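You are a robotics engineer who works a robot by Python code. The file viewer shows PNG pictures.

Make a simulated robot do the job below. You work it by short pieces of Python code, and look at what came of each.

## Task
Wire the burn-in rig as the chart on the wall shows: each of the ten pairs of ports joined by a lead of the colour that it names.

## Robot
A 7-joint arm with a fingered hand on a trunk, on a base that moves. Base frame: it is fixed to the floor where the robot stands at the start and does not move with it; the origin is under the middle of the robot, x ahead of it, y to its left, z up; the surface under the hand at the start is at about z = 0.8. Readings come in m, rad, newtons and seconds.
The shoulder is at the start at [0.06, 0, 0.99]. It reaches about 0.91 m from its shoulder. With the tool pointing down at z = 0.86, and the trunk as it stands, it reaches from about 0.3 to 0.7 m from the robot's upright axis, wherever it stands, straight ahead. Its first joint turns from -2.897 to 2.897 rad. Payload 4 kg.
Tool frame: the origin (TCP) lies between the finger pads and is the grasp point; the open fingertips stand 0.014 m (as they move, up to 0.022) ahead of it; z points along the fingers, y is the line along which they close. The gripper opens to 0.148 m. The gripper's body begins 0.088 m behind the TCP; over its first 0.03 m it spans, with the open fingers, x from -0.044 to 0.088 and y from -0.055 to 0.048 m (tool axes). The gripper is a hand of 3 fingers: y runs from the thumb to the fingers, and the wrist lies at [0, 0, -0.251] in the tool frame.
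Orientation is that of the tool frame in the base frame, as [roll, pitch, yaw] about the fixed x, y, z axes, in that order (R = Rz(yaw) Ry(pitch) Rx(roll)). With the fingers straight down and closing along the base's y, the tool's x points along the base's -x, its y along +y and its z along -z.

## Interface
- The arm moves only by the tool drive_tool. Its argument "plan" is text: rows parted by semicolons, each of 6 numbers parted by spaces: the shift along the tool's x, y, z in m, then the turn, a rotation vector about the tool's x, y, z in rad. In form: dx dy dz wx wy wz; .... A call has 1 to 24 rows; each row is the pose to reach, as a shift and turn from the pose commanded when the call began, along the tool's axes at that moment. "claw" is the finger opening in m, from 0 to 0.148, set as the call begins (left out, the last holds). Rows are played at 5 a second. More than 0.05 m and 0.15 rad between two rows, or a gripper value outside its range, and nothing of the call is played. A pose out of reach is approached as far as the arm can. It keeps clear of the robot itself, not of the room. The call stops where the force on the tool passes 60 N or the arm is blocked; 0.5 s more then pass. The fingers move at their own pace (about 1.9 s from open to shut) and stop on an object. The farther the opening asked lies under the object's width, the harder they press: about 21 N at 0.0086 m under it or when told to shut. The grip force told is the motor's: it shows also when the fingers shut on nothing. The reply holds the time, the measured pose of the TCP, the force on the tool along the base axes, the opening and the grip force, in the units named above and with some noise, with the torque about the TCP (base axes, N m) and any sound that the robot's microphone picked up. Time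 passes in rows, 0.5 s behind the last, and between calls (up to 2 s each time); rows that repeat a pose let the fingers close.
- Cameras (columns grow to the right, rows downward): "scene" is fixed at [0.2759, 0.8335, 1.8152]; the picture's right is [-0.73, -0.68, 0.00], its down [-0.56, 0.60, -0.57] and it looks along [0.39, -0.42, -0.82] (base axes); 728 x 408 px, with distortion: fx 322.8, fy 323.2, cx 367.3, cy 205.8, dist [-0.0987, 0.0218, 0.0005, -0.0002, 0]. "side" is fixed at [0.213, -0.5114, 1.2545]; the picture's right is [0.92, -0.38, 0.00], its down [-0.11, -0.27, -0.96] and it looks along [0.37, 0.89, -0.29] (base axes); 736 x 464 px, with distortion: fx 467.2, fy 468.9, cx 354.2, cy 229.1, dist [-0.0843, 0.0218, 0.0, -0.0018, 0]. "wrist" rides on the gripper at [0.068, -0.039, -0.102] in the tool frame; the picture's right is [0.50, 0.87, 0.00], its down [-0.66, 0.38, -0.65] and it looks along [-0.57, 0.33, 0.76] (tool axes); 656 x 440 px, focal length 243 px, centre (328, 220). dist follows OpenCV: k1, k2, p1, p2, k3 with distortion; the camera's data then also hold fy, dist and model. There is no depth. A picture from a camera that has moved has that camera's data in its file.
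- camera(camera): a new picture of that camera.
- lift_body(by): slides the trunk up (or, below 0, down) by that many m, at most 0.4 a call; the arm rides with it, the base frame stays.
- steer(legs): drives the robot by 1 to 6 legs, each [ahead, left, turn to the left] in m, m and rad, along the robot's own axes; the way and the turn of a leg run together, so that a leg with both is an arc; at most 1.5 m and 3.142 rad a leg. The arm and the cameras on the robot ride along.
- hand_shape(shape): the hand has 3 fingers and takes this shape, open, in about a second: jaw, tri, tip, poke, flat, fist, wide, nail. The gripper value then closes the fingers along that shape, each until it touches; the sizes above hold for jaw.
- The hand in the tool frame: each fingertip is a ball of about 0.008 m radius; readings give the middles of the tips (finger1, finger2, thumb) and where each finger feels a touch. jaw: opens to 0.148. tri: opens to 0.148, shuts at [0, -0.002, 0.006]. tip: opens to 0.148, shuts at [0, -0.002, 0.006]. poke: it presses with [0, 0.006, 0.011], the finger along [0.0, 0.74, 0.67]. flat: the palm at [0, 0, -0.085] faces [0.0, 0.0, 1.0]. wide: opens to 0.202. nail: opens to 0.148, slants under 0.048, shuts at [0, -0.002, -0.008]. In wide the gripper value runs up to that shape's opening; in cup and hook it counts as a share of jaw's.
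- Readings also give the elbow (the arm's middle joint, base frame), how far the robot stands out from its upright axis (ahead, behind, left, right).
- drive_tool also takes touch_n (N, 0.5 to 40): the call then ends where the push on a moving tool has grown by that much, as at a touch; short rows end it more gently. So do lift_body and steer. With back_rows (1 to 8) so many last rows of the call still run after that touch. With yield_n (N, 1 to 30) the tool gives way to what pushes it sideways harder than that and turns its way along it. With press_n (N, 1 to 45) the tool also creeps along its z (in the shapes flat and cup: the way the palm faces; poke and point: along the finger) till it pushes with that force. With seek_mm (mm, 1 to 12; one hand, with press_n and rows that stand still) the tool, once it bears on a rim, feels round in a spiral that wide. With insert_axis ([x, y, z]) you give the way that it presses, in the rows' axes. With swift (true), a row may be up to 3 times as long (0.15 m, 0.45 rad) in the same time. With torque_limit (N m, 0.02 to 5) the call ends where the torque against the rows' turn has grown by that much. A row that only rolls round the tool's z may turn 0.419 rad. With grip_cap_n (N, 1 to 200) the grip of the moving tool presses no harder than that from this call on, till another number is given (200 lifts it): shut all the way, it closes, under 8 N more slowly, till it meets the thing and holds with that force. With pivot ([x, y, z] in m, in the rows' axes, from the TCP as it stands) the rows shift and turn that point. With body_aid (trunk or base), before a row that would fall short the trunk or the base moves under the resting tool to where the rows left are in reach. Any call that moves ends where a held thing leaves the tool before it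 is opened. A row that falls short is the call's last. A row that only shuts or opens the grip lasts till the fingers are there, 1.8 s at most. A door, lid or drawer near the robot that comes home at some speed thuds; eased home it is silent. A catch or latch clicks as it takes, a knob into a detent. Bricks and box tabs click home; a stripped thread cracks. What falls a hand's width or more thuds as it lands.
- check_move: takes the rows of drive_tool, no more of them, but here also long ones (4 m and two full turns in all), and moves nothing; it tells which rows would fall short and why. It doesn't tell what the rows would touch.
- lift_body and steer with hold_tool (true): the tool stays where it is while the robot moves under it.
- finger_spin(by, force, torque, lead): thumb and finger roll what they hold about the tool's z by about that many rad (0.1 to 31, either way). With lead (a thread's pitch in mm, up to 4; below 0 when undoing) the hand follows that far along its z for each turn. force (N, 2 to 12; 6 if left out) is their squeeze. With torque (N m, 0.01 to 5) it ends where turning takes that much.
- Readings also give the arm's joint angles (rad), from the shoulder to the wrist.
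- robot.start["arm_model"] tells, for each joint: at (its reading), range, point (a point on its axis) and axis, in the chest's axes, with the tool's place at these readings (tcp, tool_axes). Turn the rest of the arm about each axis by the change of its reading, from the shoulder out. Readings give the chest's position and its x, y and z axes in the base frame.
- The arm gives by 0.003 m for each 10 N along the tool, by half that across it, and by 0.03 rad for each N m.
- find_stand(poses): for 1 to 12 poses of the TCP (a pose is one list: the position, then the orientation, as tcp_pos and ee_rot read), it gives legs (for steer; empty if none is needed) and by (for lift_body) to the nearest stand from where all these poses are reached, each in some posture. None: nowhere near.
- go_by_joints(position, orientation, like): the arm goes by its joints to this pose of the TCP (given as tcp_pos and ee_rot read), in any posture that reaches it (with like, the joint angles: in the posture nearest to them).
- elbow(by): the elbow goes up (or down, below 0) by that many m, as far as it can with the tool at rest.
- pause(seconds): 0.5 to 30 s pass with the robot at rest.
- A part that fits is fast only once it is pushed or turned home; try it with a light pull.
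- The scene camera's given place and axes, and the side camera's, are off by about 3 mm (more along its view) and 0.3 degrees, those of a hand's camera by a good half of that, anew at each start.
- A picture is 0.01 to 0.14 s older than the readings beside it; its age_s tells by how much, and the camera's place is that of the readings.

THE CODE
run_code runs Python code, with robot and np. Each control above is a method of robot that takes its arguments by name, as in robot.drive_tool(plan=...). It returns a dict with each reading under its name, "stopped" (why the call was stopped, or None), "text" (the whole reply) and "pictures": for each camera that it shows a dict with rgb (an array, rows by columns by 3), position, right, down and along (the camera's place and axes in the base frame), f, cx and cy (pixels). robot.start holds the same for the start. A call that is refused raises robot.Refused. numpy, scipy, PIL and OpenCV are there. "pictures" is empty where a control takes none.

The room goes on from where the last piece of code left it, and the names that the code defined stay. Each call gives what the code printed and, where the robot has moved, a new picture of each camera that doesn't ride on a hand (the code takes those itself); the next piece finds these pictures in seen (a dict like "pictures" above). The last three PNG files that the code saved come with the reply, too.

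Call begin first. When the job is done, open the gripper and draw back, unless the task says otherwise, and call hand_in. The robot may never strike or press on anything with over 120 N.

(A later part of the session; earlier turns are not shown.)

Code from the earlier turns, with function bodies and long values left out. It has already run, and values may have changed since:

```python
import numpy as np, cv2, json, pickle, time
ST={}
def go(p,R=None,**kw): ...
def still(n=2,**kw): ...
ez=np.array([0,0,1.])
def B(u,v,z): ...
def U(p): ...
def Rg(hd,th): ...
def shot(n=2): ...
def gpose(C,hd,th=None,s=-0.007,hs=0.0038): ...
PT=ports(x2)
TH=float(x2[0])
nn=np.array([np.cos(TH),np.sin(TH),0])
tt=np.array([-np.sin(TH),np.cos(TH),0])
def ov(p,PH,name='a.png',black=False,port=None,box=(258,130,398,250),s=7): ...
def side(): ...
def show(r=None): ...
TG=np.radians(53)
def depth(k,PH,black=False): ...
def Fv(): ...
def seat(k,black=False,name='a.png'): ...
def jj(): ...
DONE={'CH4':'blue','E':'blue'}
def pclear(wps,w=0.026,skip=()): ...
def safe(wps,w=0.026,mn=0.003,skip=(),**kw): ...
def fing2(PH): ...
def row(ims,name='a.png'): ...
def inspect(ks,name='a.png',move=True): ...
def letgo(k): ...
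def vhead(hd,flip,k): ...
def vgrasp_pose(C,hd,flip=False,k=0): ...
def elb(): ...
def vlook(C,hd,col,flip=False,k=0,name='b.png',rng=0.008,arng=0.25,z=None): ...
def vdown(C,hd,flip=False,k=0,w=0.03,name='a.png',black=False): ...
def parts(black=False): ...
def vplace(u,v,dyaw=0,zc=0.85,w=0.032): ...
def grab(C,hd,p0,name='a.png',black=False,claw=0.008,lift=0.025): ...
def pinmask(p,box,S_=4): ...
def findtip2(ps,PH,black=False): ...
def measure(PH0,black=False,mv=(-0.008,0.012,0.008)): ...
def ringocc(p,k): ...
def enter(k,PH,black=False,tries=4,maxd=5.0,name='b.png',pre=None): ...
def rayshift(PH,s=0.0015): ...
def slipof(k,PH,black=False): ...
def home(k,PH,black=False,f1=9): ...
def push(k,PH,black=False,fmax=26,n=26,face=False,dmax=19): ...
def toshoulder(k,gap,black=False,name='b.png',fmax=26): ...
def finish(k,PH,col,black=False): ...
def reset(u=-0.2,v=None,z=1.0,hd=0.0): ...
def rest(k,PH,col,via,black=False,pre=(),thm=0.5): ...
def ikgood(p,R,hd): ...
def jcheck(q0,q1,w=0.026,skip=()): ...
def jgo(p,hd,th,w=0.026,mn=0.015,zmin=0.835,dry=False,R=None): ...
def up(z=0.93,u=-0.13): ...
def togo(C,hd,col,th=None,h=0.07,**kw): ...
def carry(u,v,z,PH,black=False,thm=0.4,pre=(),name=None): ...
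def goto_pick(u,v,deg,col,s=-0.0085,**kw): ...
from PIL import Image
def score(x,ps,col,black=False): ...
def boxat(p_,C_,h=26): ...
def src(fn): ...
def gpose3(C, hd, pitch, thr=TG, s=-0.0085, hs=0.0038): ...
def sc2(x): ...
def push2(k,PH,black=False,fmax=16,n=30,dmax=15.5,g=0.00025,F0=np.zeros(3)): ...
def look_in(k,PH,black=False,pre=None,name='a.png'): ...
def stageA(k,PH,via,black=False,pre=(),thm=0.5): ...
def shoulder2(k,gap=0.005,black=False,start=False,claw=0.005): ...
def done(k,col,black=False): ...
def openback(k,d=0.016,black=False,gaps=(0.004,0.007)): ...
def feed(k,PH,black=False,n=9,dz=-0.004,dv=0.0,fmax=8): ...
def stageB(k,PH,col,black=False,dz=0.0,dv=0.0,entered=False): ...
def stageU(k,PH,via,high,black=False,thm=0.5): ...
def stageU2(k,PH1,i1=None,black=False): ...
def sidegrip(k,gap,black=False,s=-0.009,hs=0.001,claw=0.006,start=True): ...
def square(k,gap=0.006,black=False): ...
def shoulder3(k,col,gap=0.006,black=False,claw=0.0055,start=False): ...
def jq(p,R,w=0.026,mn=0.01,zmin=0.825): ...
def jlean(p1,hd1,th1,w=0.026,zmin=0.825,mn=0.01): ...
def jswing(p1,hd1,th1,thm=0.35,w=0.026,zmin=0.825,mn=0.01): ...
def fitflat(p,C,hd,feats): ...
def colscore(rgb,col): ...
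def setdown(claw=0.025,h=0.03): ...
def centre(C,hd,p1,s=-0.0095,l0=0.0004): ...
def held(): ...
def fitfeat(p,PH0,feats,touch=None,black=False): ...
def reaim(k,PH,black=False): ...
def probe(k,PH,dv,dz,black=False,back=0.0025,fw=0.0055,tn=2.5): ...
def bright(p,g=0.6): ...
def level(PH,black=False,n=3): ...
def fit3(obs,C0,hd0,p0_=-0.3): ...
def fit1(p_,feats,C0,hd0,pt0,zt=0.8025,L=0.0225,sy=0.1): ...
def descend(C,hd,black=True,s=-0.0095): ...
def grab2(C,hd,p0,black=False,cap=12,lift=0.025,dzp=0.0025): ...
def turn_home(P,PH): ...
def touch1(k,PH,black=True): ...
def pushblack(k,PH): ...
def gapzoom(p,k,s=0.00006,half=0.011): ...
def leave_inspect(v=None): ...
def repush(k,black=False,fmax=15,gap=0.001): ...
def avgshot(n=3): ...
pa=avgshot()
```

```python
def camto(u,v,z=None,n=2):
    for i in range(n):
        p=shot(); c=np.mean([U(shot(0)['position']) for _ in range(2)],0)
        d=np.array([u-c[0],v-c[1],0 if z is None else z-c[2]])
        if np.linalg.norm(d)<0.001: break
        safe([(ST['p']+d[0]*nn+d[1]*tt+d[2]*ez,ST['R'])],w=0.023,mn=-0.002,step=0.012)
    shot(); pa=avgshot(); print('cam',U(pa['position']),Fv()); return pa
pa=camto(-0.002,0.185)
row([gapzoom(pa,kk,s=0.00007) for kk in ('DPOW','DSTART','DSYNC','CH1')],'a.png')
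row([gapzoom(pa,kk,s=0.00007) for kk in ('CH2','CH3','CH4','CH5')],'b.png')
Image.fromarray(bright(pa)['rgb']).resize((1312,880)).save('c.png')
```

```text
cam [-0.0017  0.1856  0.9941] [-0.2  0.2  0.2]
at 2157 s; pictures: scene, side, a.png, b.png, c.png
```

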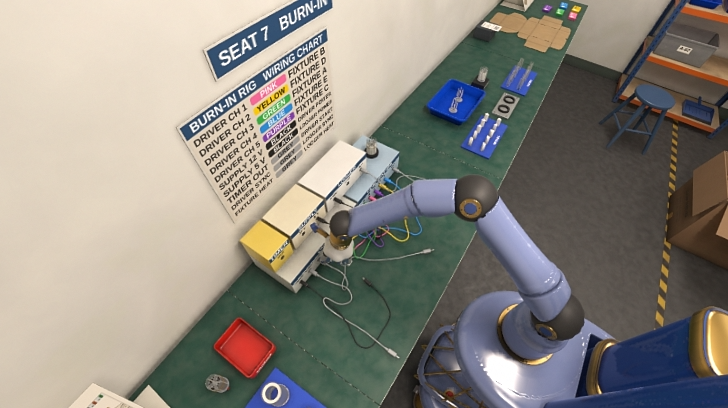

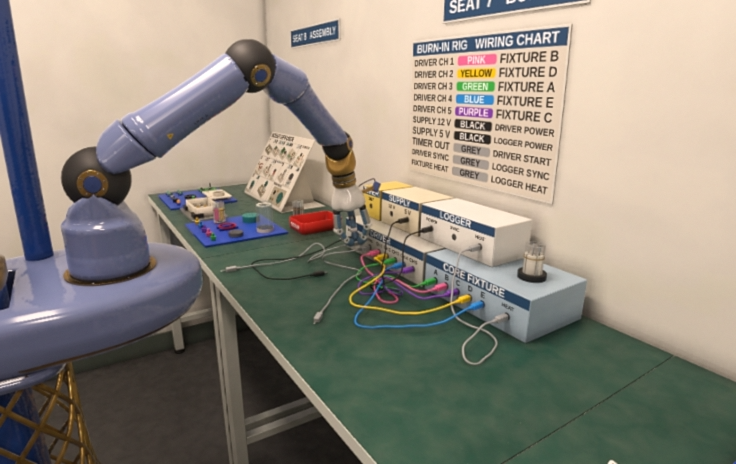

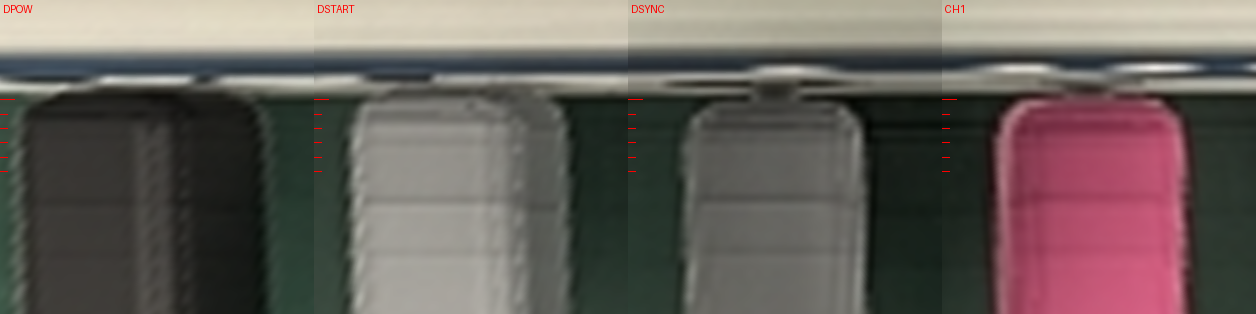

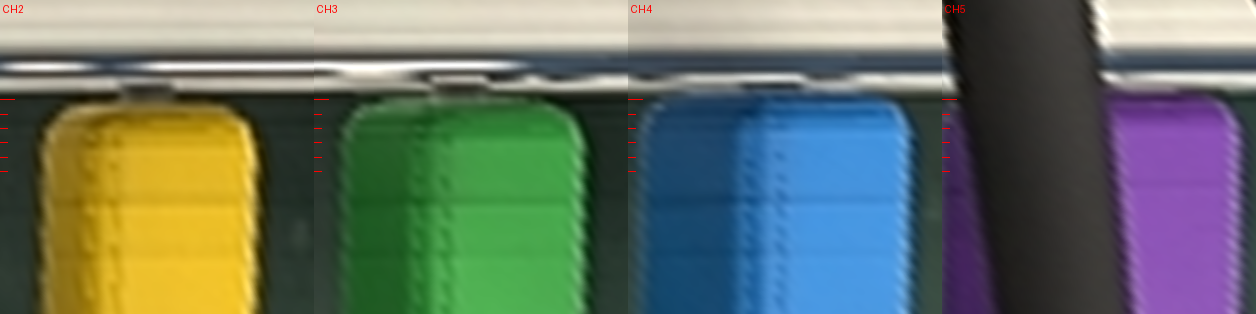

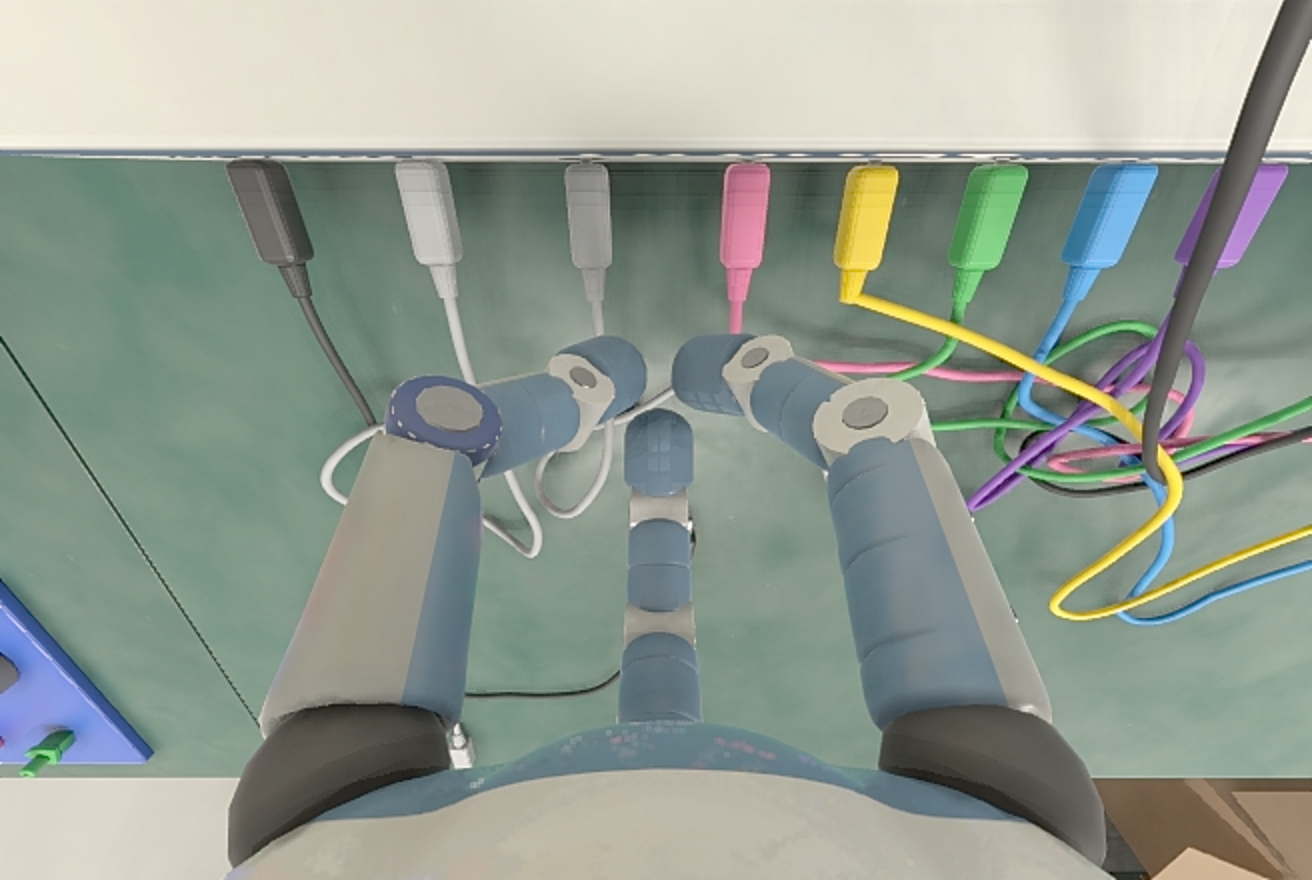

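```python
leave_inspect(0.205)
print(repush('DSYNC',fmax=13.5)); i1=Image.open('b.png').copy()
print(repush('CH1',fmax=13.5)); i1.save('a.png')
```

```text
q [0.003, 0.442, 0.33, 2.344, 0.579, -0.648, 0.641] elbow [-0.46  0.12  1.4 ]
t 2165.0 uvz [-0.0331  0.2044  0.8426] F [-0.5 -0.3 -0.1] w 0.021 grip 0.0 stop  {} touch []
w 0.0089 grip 4.9 F [-0.7 -0.4  0.5] tips [[-8.8, 0.2, 13.3], [-20.1, -9.9, -0.7], [-18.8, 11.4, -1.6]] touch [[-4.8, 3.2, 5.9], [-16.0, -5.0, 0.1], [-14.7, 7.7, -1.4]]
force 12.4:-2,-0.4,1.1 | 12.8:-4,-0.6,1.0 | 14.0:-6,-0.4,0.3 | 14.3:-8,-0.2,1.1 | 15.4:-9,-0.5,0.6 | 15.7:-10,-0.8,0.4 | 15.9:-12,-0.5,1.5 | 17.3:-14,-0.8,0.1 w 0.0102
w 0.0102 grip 5.2 F [-14.4  -0.8   0.1] tips [[-11.0, 0.9, 12.7], [-20.4, -9.6, -2.3], [-19.4, 13.1, -2.2]] touch [[-6.8, 4.8, 4.5], [-17.7, -4.5, -2.6], [-17.5, 5.9, -2.0]]
t 2175.8 uvz [-0.0374  0.2068  0.8436] F [ 0.8 -0.   0. ] w 0.0221 grip 0.1 stop  {} touch []
t 2177.0 uvz [-0.0484  0.2047  0.867 ] F [-0.1  0.3  0.3] w 0.0219 grip 0.1 stop  {} touch []
force
t 2182.6 uvz [-0.034   0.1594  0.843 ] F [0.2 0.4 0. ] w 0.0219 grip 0.0 stop  {} touch []
w 0.006 grip 1.3 F [-1.   0.3  0.7] tips [[-7.5, 0.2, 13.1], [-18.3, -10.8, -0.8], [-18.1, 9.2, 0.1]] touch [[-6.7, -0.3, 7.0], [-14.4, -6.3, -1.1], [-13.7, 5.2, -0.2]]
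force 12.5:-3,0.5,-0.6 | 12.9:-6,0.1,0.5 | 12.9:-6,-0.3,0.8 | 13.1:-8,0.6,2.2 | 13.5:-8,0.6,1.2 | 14.6:-9,0.7,0.0 | 14.7:-12,-0.2,0.7 | 14.7:-11,0.7,0.9 | 15.6:-14,-0.5,1.1 w 0.0071
w 0.0071 grip 4.5 F [-13.8  -0.5   1.1] tips [[-9.7, 0.5, 12.2], [-19.6, -9.9, -2.8], [-18.9, 10.8, -0.9]] touch [[-6.3, 1.1, 5.9], [-16.1, -6.8, -2.6], [-15.3, 6.0, -1.0]]
t 2195.6 uvz [-0.0375  0.1603  0.8447] F [-0.9  0.2  0.3] w 0.0207 grip 0.1 stop  {} touch []
t 2196.7 uvz [-0.0465  0.1599  0.8656] F [ 0.8 -0.1 -0.1] w 0.0208 grip 0.1 stop  {} touch []
force
at 2198 s; pictures: scene, side, b.png, a.png
```

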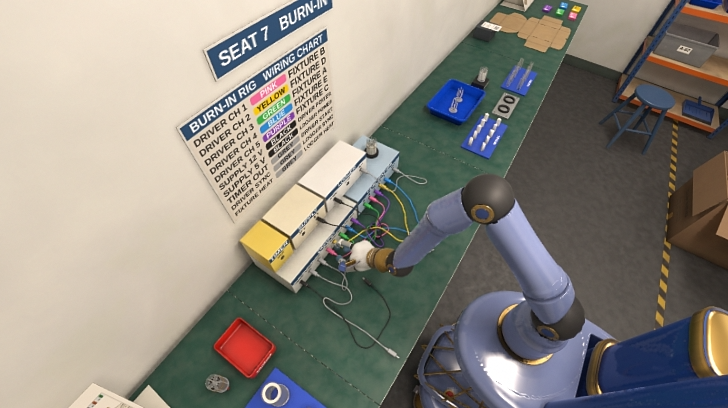

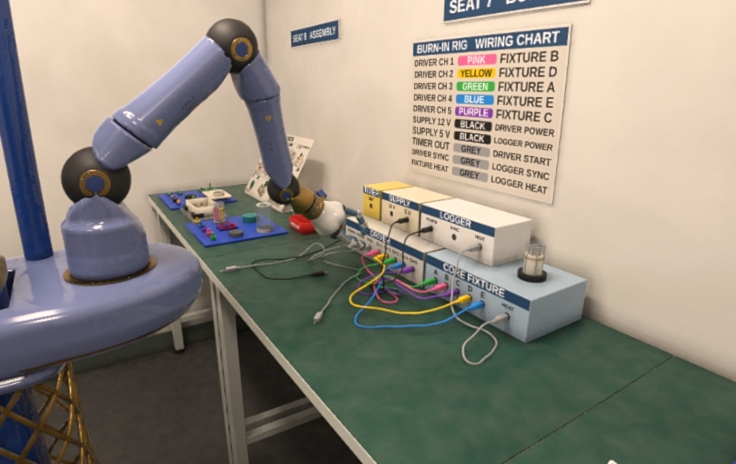

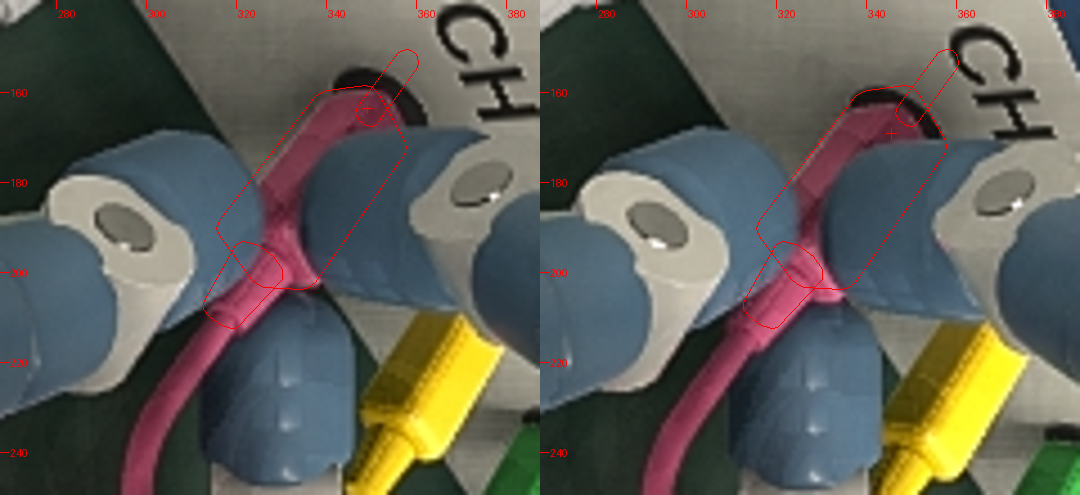

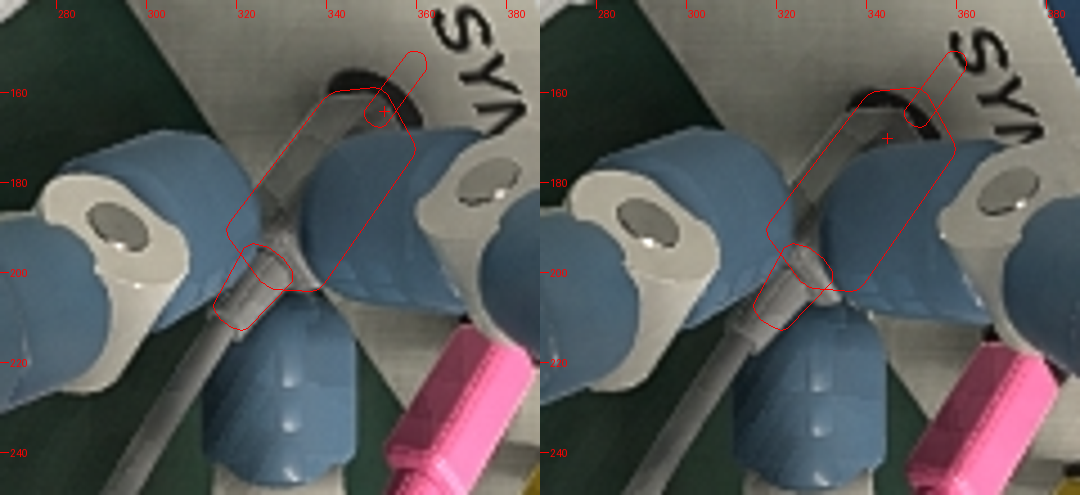

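```python
k='CH2'
PHn,i1=sidegrip(k,0.001,False,s=-0.019,hs=-0.0025,claw=0.0055,start=True); i1.save('b.png')
p=shot(0); Image.fromarray(bright(p)['rgb']).resize((984,660)).save('a.png')
```

```text
t 2202.6 uvz [-0.0325  0.1228  0.8432] F [-1.2  1.2  3. ] w 0.022 grip 0.0 stop  {} touch []
w 0.0099 grip 5.2 F [-1.8  0.1  1.2] tips [[-7.7, -1.2, 12.9], [-15.5, -10.2, -0.3], [-16.8, 11.3, -0.5]] touch [[-2.2, -1.7, 5.5], [-13.0, -6.0, -0.8], [-12.8, 6.6, -0.6]]
at 2205 s; pictures: scene, side, b.png, a.png
```

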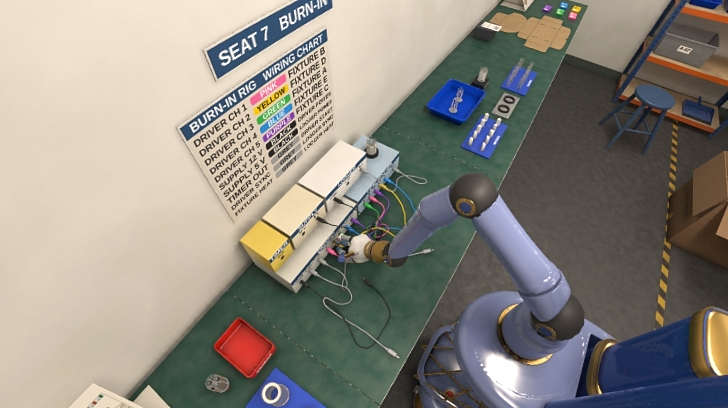

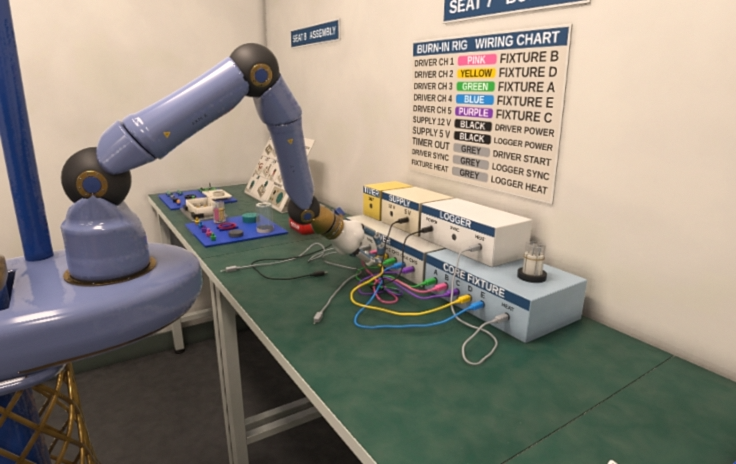

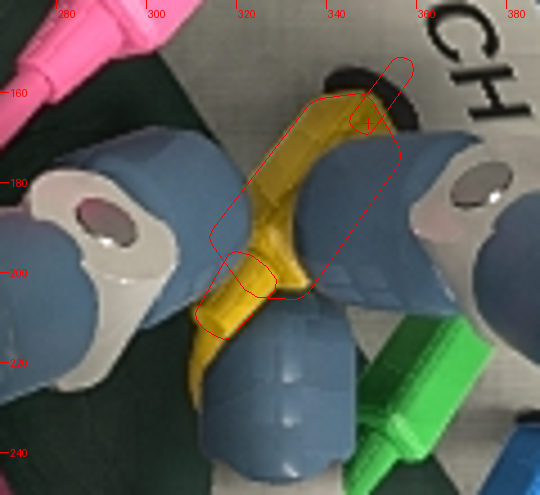

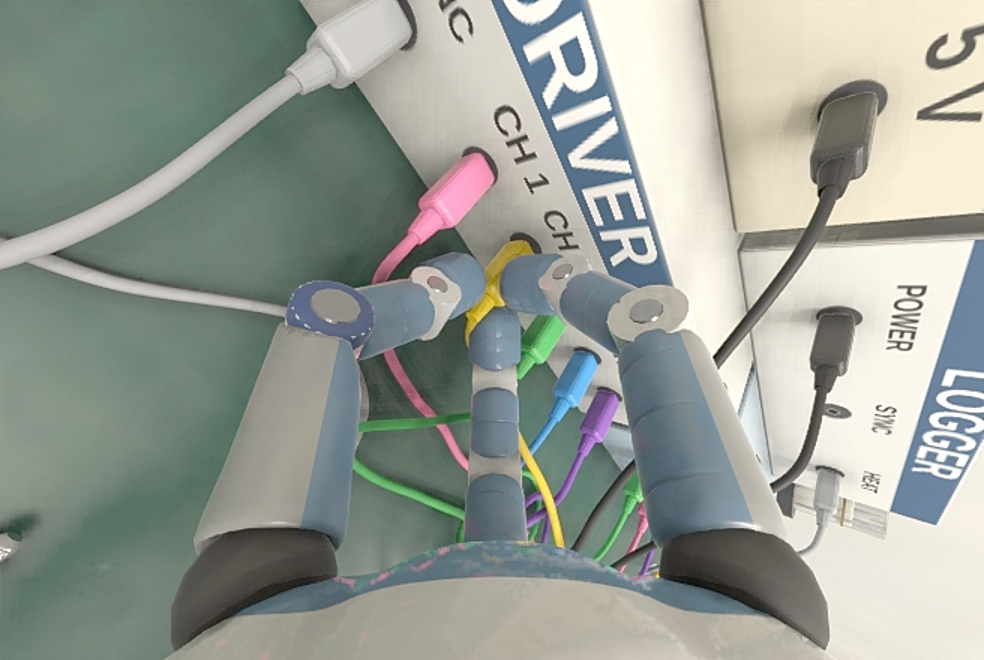

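```python
res=push2(k,PHn,False,fmax=13,dmax=17.5); fing2(PHn)
p=shot(0); row([i1,ov(p,PHn,None,False,k,box=(268,140,388,250),s=4.5)],'b.png')
letgo(k); p=shot(); Image.fromarray(bright(p)['rgb']).resize((984,660)).save('a.png')
```

```text
force 12.6:-5,0.8,1.5 | 10.8:-5,-0.2,-0.3 | 11.2:-7,0.5,0.3 | 11.9:-10,-0.1,1.3 | 11.7:-10,-0.4,1.2 | 12.2:-10,0.4,0.3 | 12.4:-10,-0.2,0.4 | 12.6:-12,-0.1,1.5 | 14.2:-14,-1.6,1.4 w 0.0105
w 0.0105 grip 8.7 F [-14.3  -1.6   1.4] tips [[-10.1, -0.7, 11.9], [-16.9, -9.5, -2.2], [-17.1, 12.0, -2.3]] touch [[-4.7, 2.3, 5.4], [-16.4, -5.3, -2.3], [-15.4, 6.9, -1.0]]
t 2212.2 uvz [-0.0353  0.1238  0.8463] F [2.  2.  2.3] w 0.0231 grip 0.0 stop  {} touch []
t 2213.5 uvz [-0.0474  0.1234  0.8671] F [ 0.2 -0.4  0.2] w 0.0229 grip 0.1 stop  {} touch []
at 2215 s; pictures: scene, side, b.png, a.png
```

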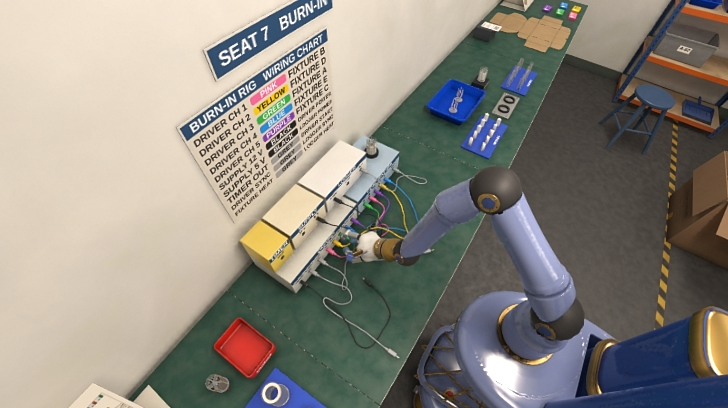

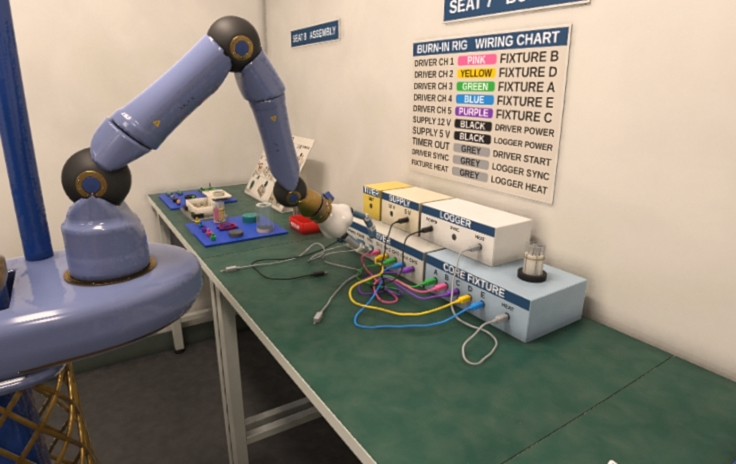

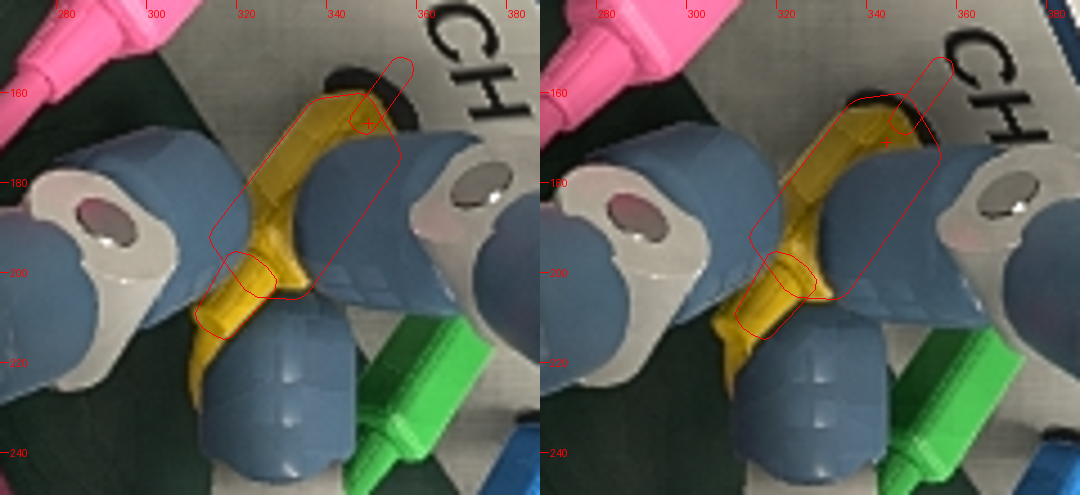

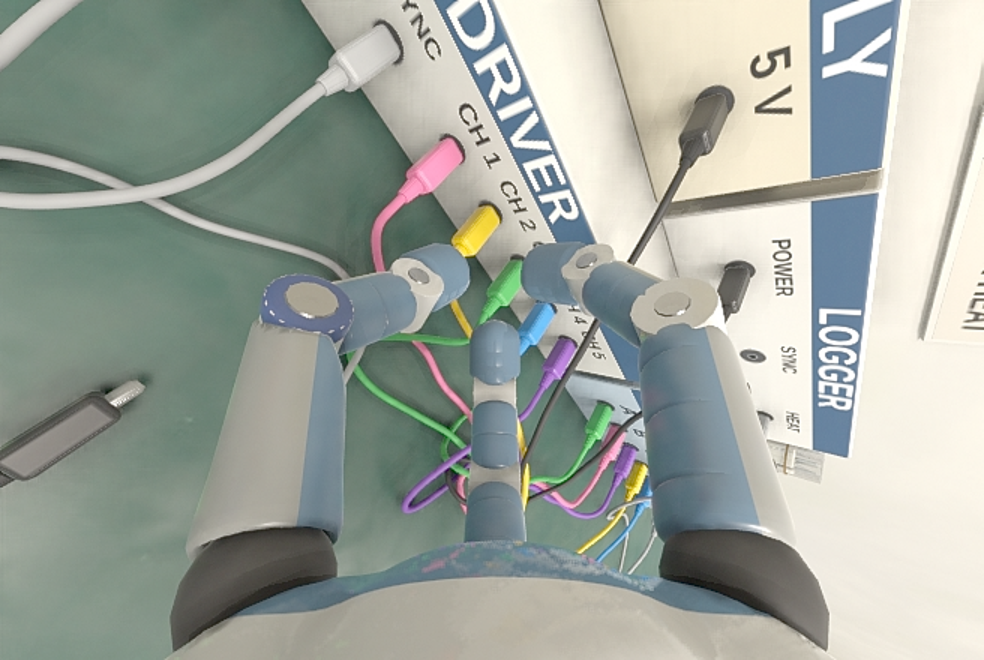

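```python
k='CH3'
G,R=gpose(PT[k]-nn*0.015,TH,None,s=-0.019,hs=-0.003)
safe([(G+0.04*ez-0.03*nn+0.012*tt,R)],claw=0.021,w=0.022,skip=(k,),step=0.01); print(Fv())
safe([(G+0.02*ez-0.002*nn,R)],w=0.022,skip=(k,),mn=-0.002,step=0.006); show()
p=shot(); Image.fromarray(bright(p)['rgb']).resize((984,660)).save('a.png')
b=side(); Image.fromarray(b['rgb'][190:320,320:500]).resize((1080,780),Image.BICUBIC).save('b.png')
```

```text
[-0.   0.5 -0.5]
t 2217.6 uvz [-0.0355  0.0875  0.8617] F [-0.6  0.6 -0.5] w 0.0207 grip 0.0 stop  {} touch []
at 2218 s; pictures: scene, side, a.png, b.png
```

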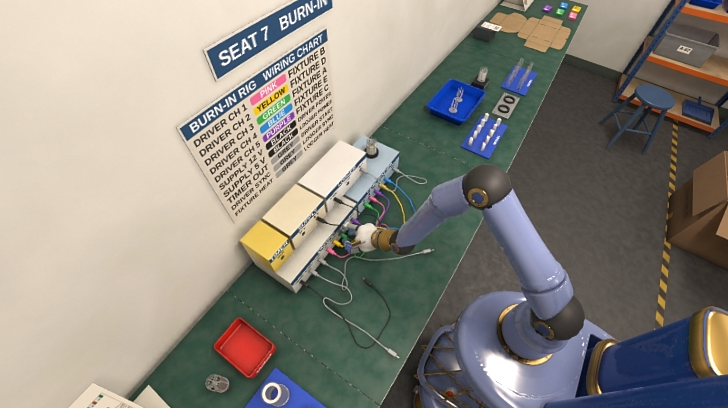

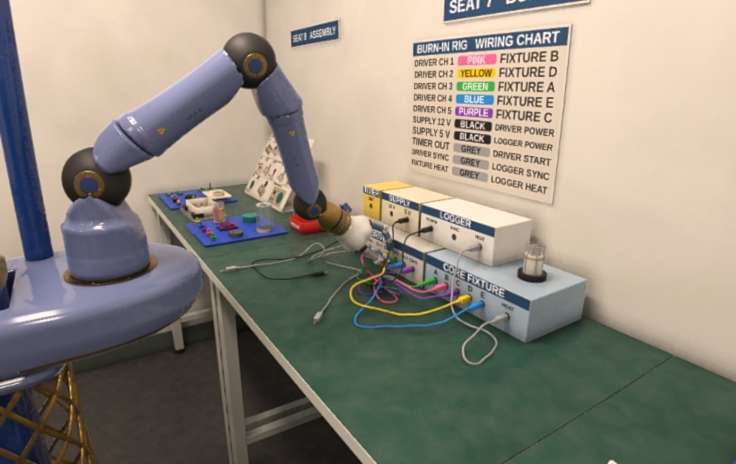

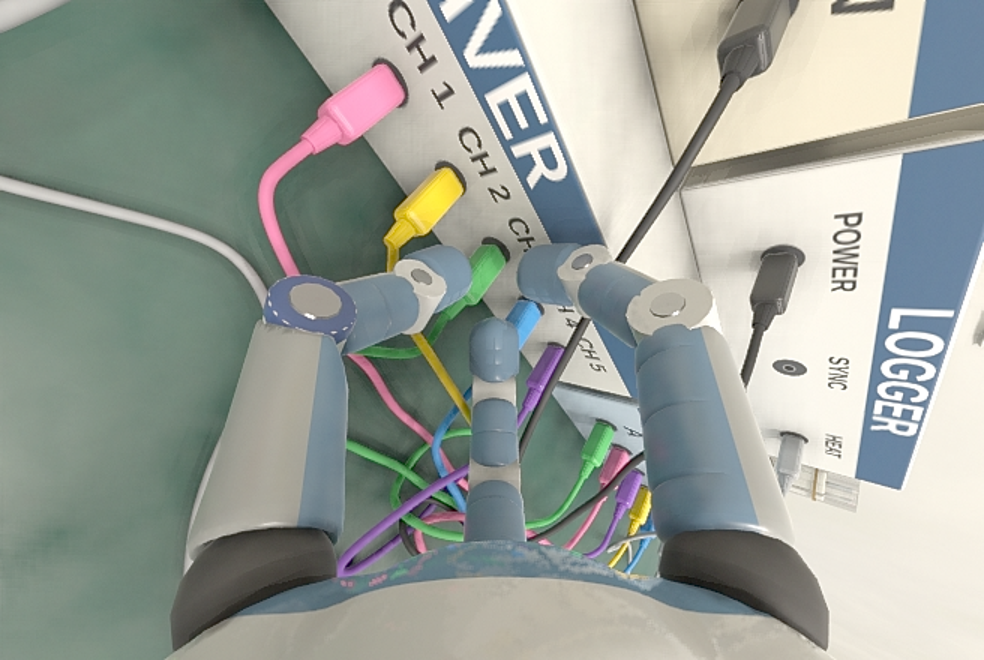

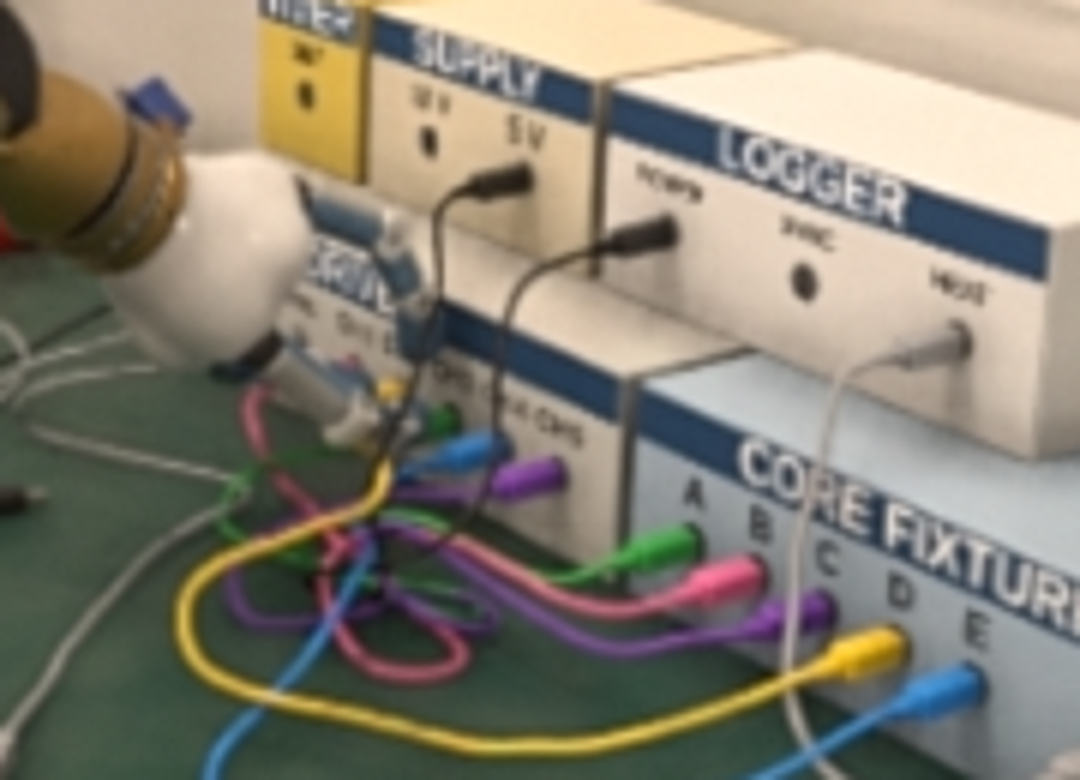

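```python
PHn,i1=sidegrip(k,0.001,False,s=-0.019,hs=-0.003,claw=0.0055,start=False)
assert np.linalg.norm(Fv())<5
res=push2(k,PHn,False,fmax=13,dmax=17.5); fing2(PHn)
p=shot(0); row([i1,ov(p,PHn,None,False,k,box=(268,140,388,250),s=4.5)],'b.png')
letgo(k); p=shot(); Image.fromarray(bright(p)['rgb']).resize((984,660)).save('a.png')
```

```text
t 2221.4 uvz [-0.0339  0.0884  0.8418] F [1.6 1.2 2.7] w 0.021 grip 0.0 stop  {} touch []
w 0.014 grip 4.6 F [-0.1 -0.2  2. ] tips [[-9.9, 0.7, 12.7], [-19.4, -9.3, 0.5], [-19.0, 10.5, -0.2]] touch [[-4.6, 1.8, 5.8], [-15.7, -4.1, -0.9], [-18.0, 5.1, -0.5]]
force 12.2:-3,-0.8,2.3 | 12.3:-4,-0.4,0.7 | 12.1:-6,0.5,1.2 | 12.5:-8,-0.8,1.1 | 13.2:-11,-0.4,1.9 | 14.3:-9,-0.8,0.4 | 15.7:-11,-1.1,0.9 | 15.8:-11,-1.0,0.9 | 16.1:-13,-1.0,1.3 | 16.4:-12,-0.5,0.1 | 16.5:-13,-1.8,0.8 | 16.7:-14,-0.3,0.6 w 0.0145
w 0.0145 grip 4.5 F [-13.9  -0.3   0.6] tips [[-12.5, 0.0, 11.5], [-20.6, -8.3, -2.3], [-19.0, 12.2, -1.4]] touch [[-8.2, 3.5, 4.1], [-17.4, -4.3, -2.7], [-16.9, 8.3, -1.5]]
t 2231.6 uvz [-0.0351  0.0852  0.8449] F [1.4 1.5 1. ] w 0.0244 grip 0.1 stop  {} touch []
t 2232.8 uvz [-0.0443  0.0857  0.8665] F [-0.3  0.2  0.8] w 0.0226 grip 0.1 stop  {} touch []
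at 2234 s; pictures: scene, side, b.png, a.png
```

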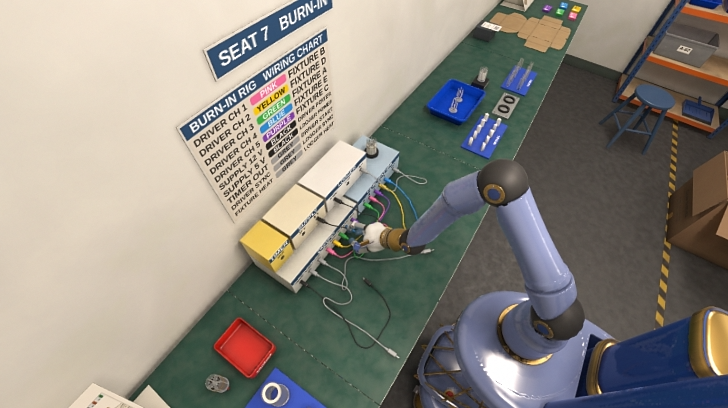

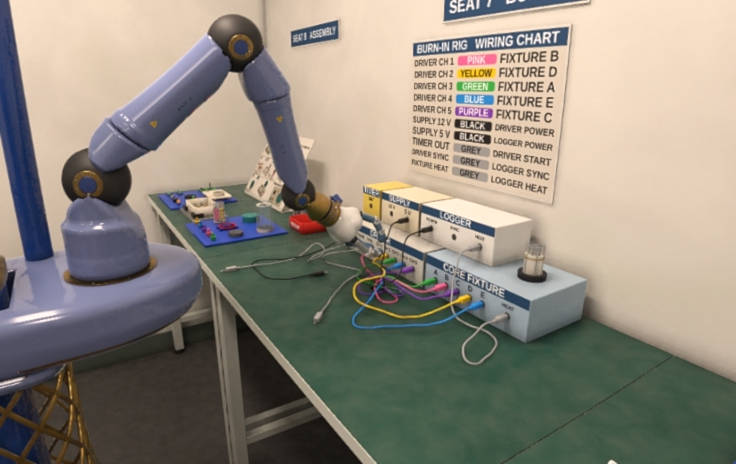

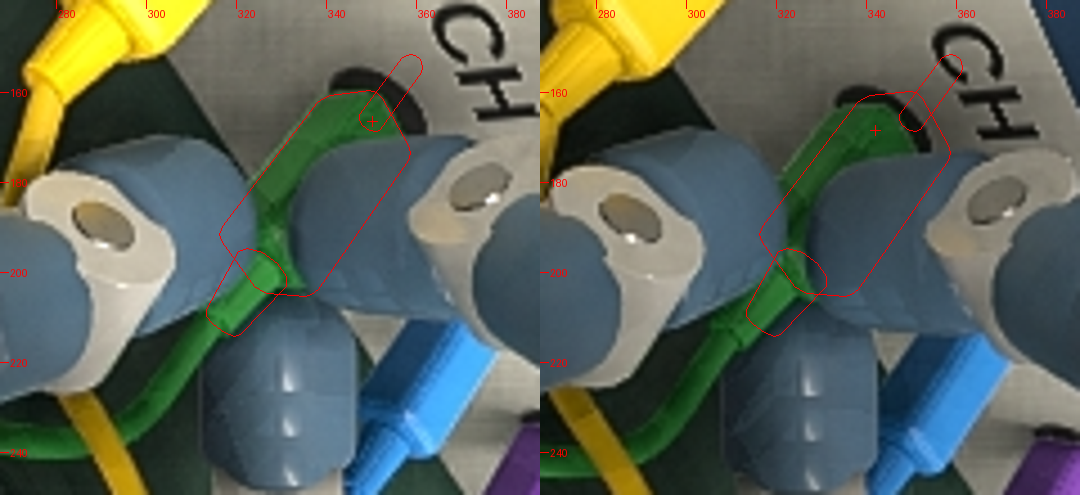

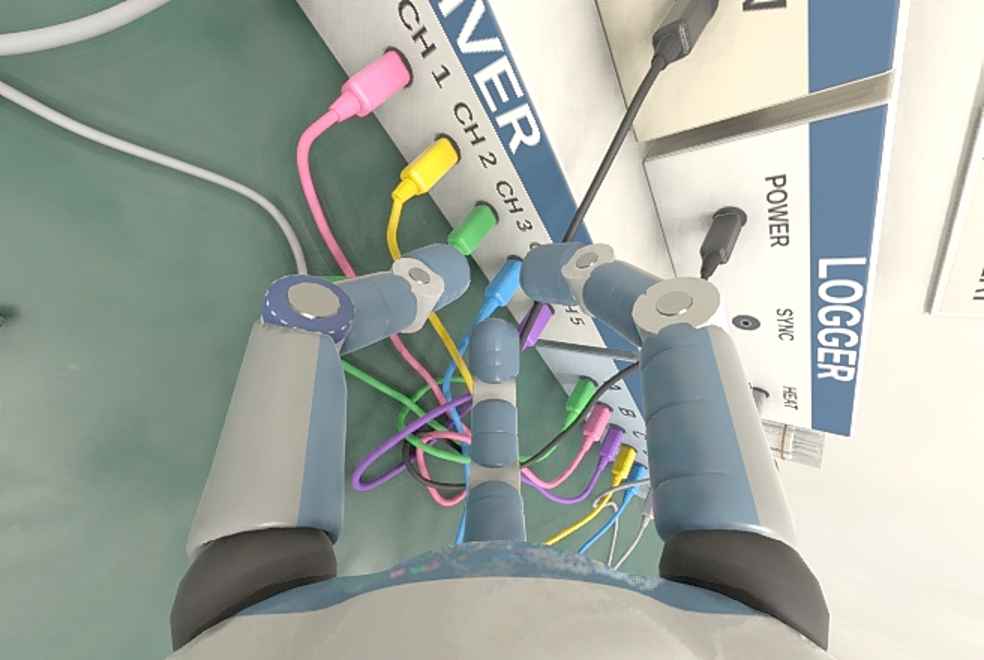

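```python
safe([(B(-0.11,0.12,0.92),ST['R']),(B(-0.11,0.185,0.93),ST['R'])],w=0.023)
p=inspect(['DSYNC','CH1']); pa=camto(-0.002,0.175)
row([gapzoom(pa,kk,s=0.00007) for kk in ('DPOW','DSTART','DSYNC','CH1')],'a.png')
row([gapzoom(pa,kk,s=0.00007) for kk in ('CH2','CH3','CH4','CH5')],'b.png')
Image.fromarray(bright(pa)['rgb']).resize((1312,880)).save('c.png')
```

```text
cam [-0.0003  0.1816  0.9965]
cam [-0.0017  0.1752  0.9966] [0.  0.1 0.1]
at 2241 s; pictures: scene, side, a.png, b.png, c.png
```

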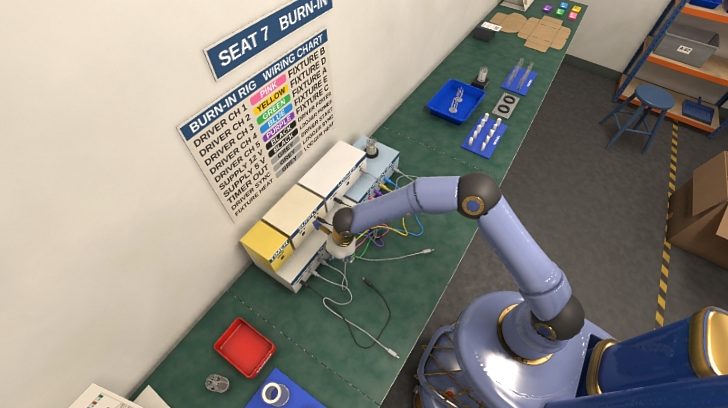

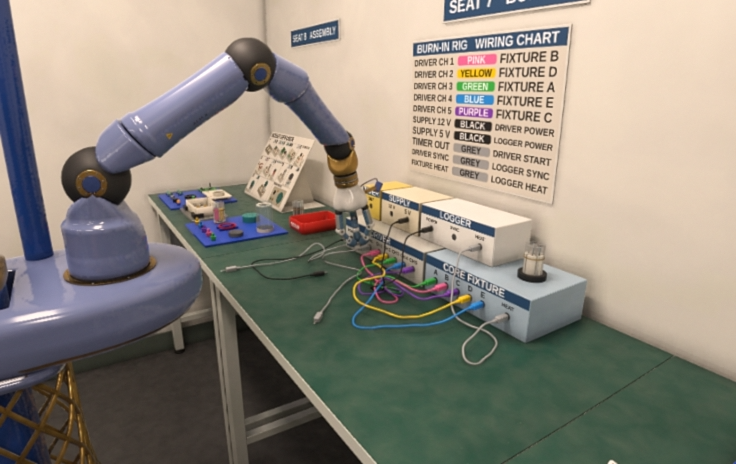

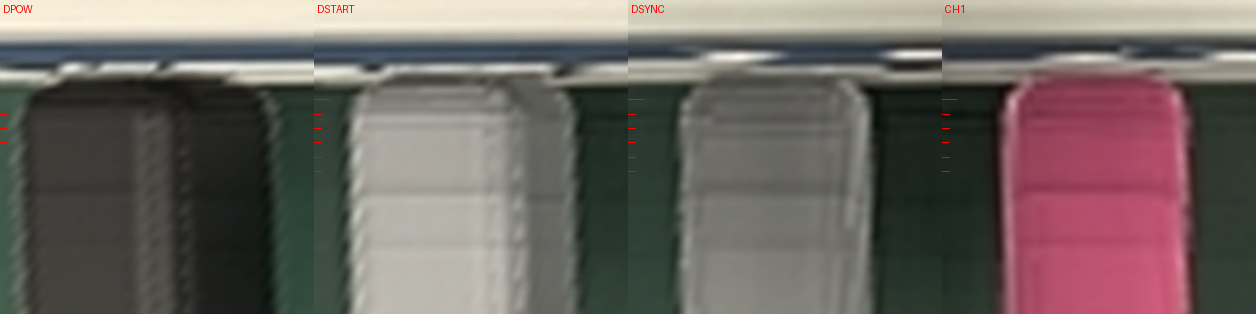

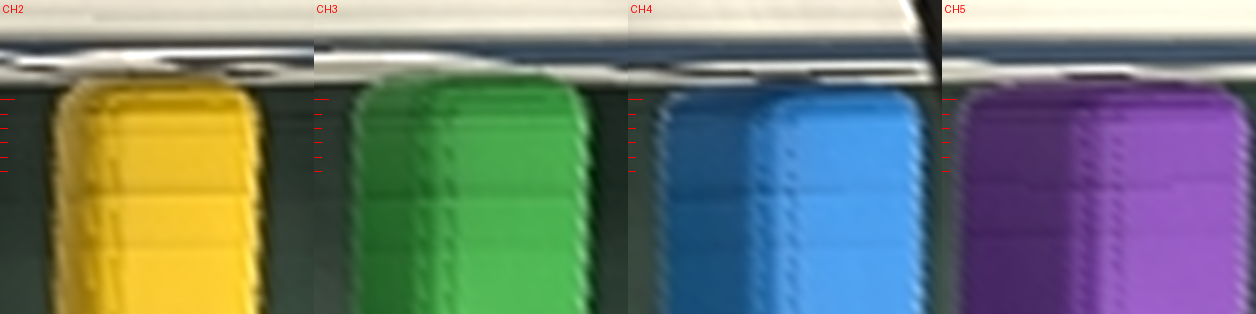

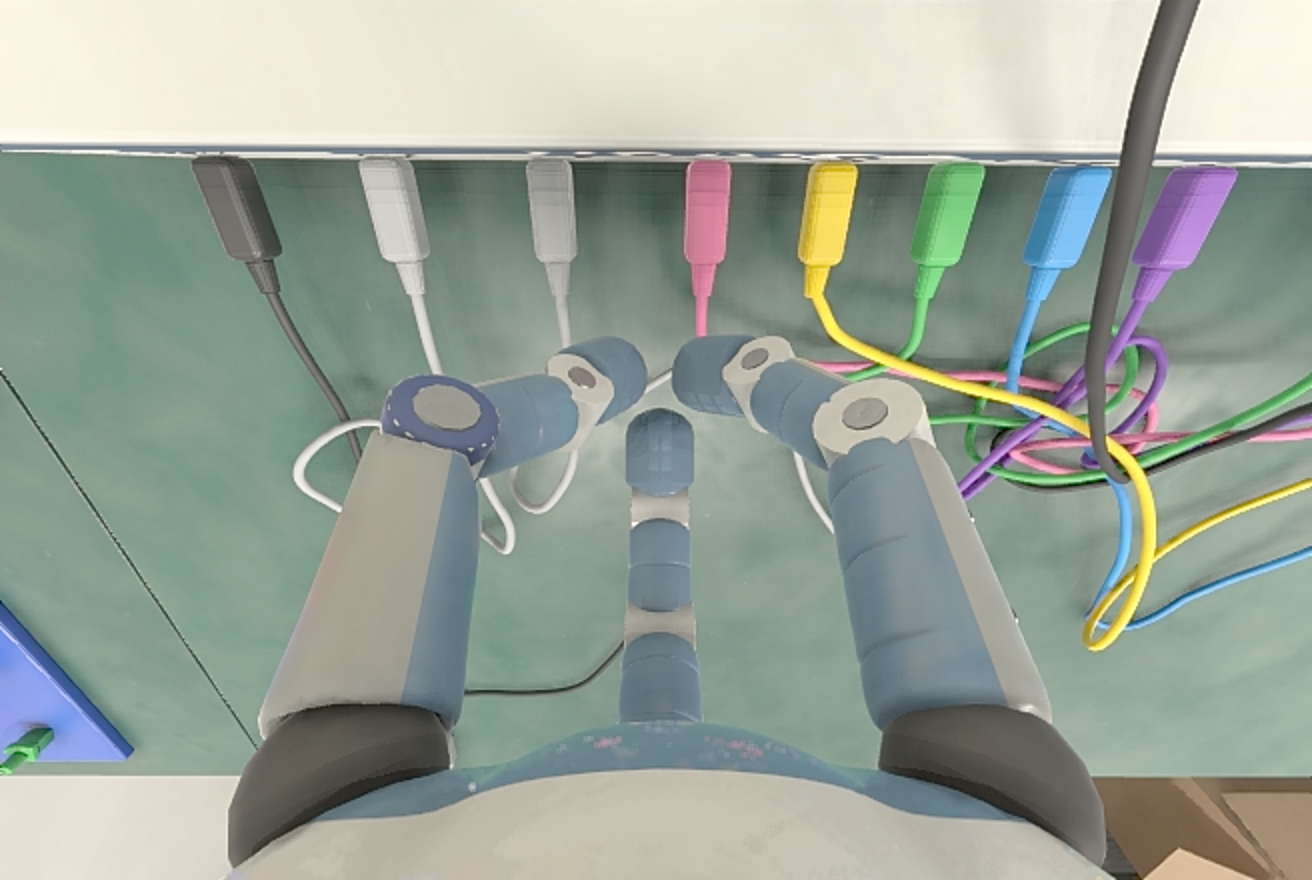

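```python
leave_inspect(0.14)
def creep(P,R,n,lim=3.0):
    p0_=ST['p'].copy()
    for i in range(1,n+1):
        go(p0_+(P-p0_)*i/n,R,step=0.006,quiet=True)
        if np.linalg.norm(Fv())>lim: print('force',Fv(),U(ST['p'])); return False
    return True
k='CH4'
G,R=gpose(PT[k]-nn*0.015,TH,None,s=-0.019,hs=-0.003)
safe([(G+0.05*ez-0.03*nn+0.05*tt,R),(G+0.025*ez-0.005*nn+0.04*tt,R)],claw=0.021,w=0.022,skip=(k,),step=0.01,mn=-0.002); print(Fv())
print(creep(G+0.022*ez-0.002*nn,R,6)); show()
p=shot(); Image.fromarray(bright(p)['rgb']).resize((984,660)).save('a.png')
b=side(); Image.fromarray(b['rgb'][190:320,320:500]).resize((1080,780),Image.BICUBIC).save('b.png')
```

```text
q [0.264, 0.431, 0.394, 2.384, 0.342, -0.614, 0.703] elbow [-0.47  0.08  1.4 ]
[-0.4 -0.7 -0.3]
True
t 2252.0 uvz [-0.0352  0.053   0.8636] F [1.3 2.4 0.1] w 0.0212 grip 0.0 stop  {} touch []
at 2253 s; pictures: scene, side, a.png, b.png
```

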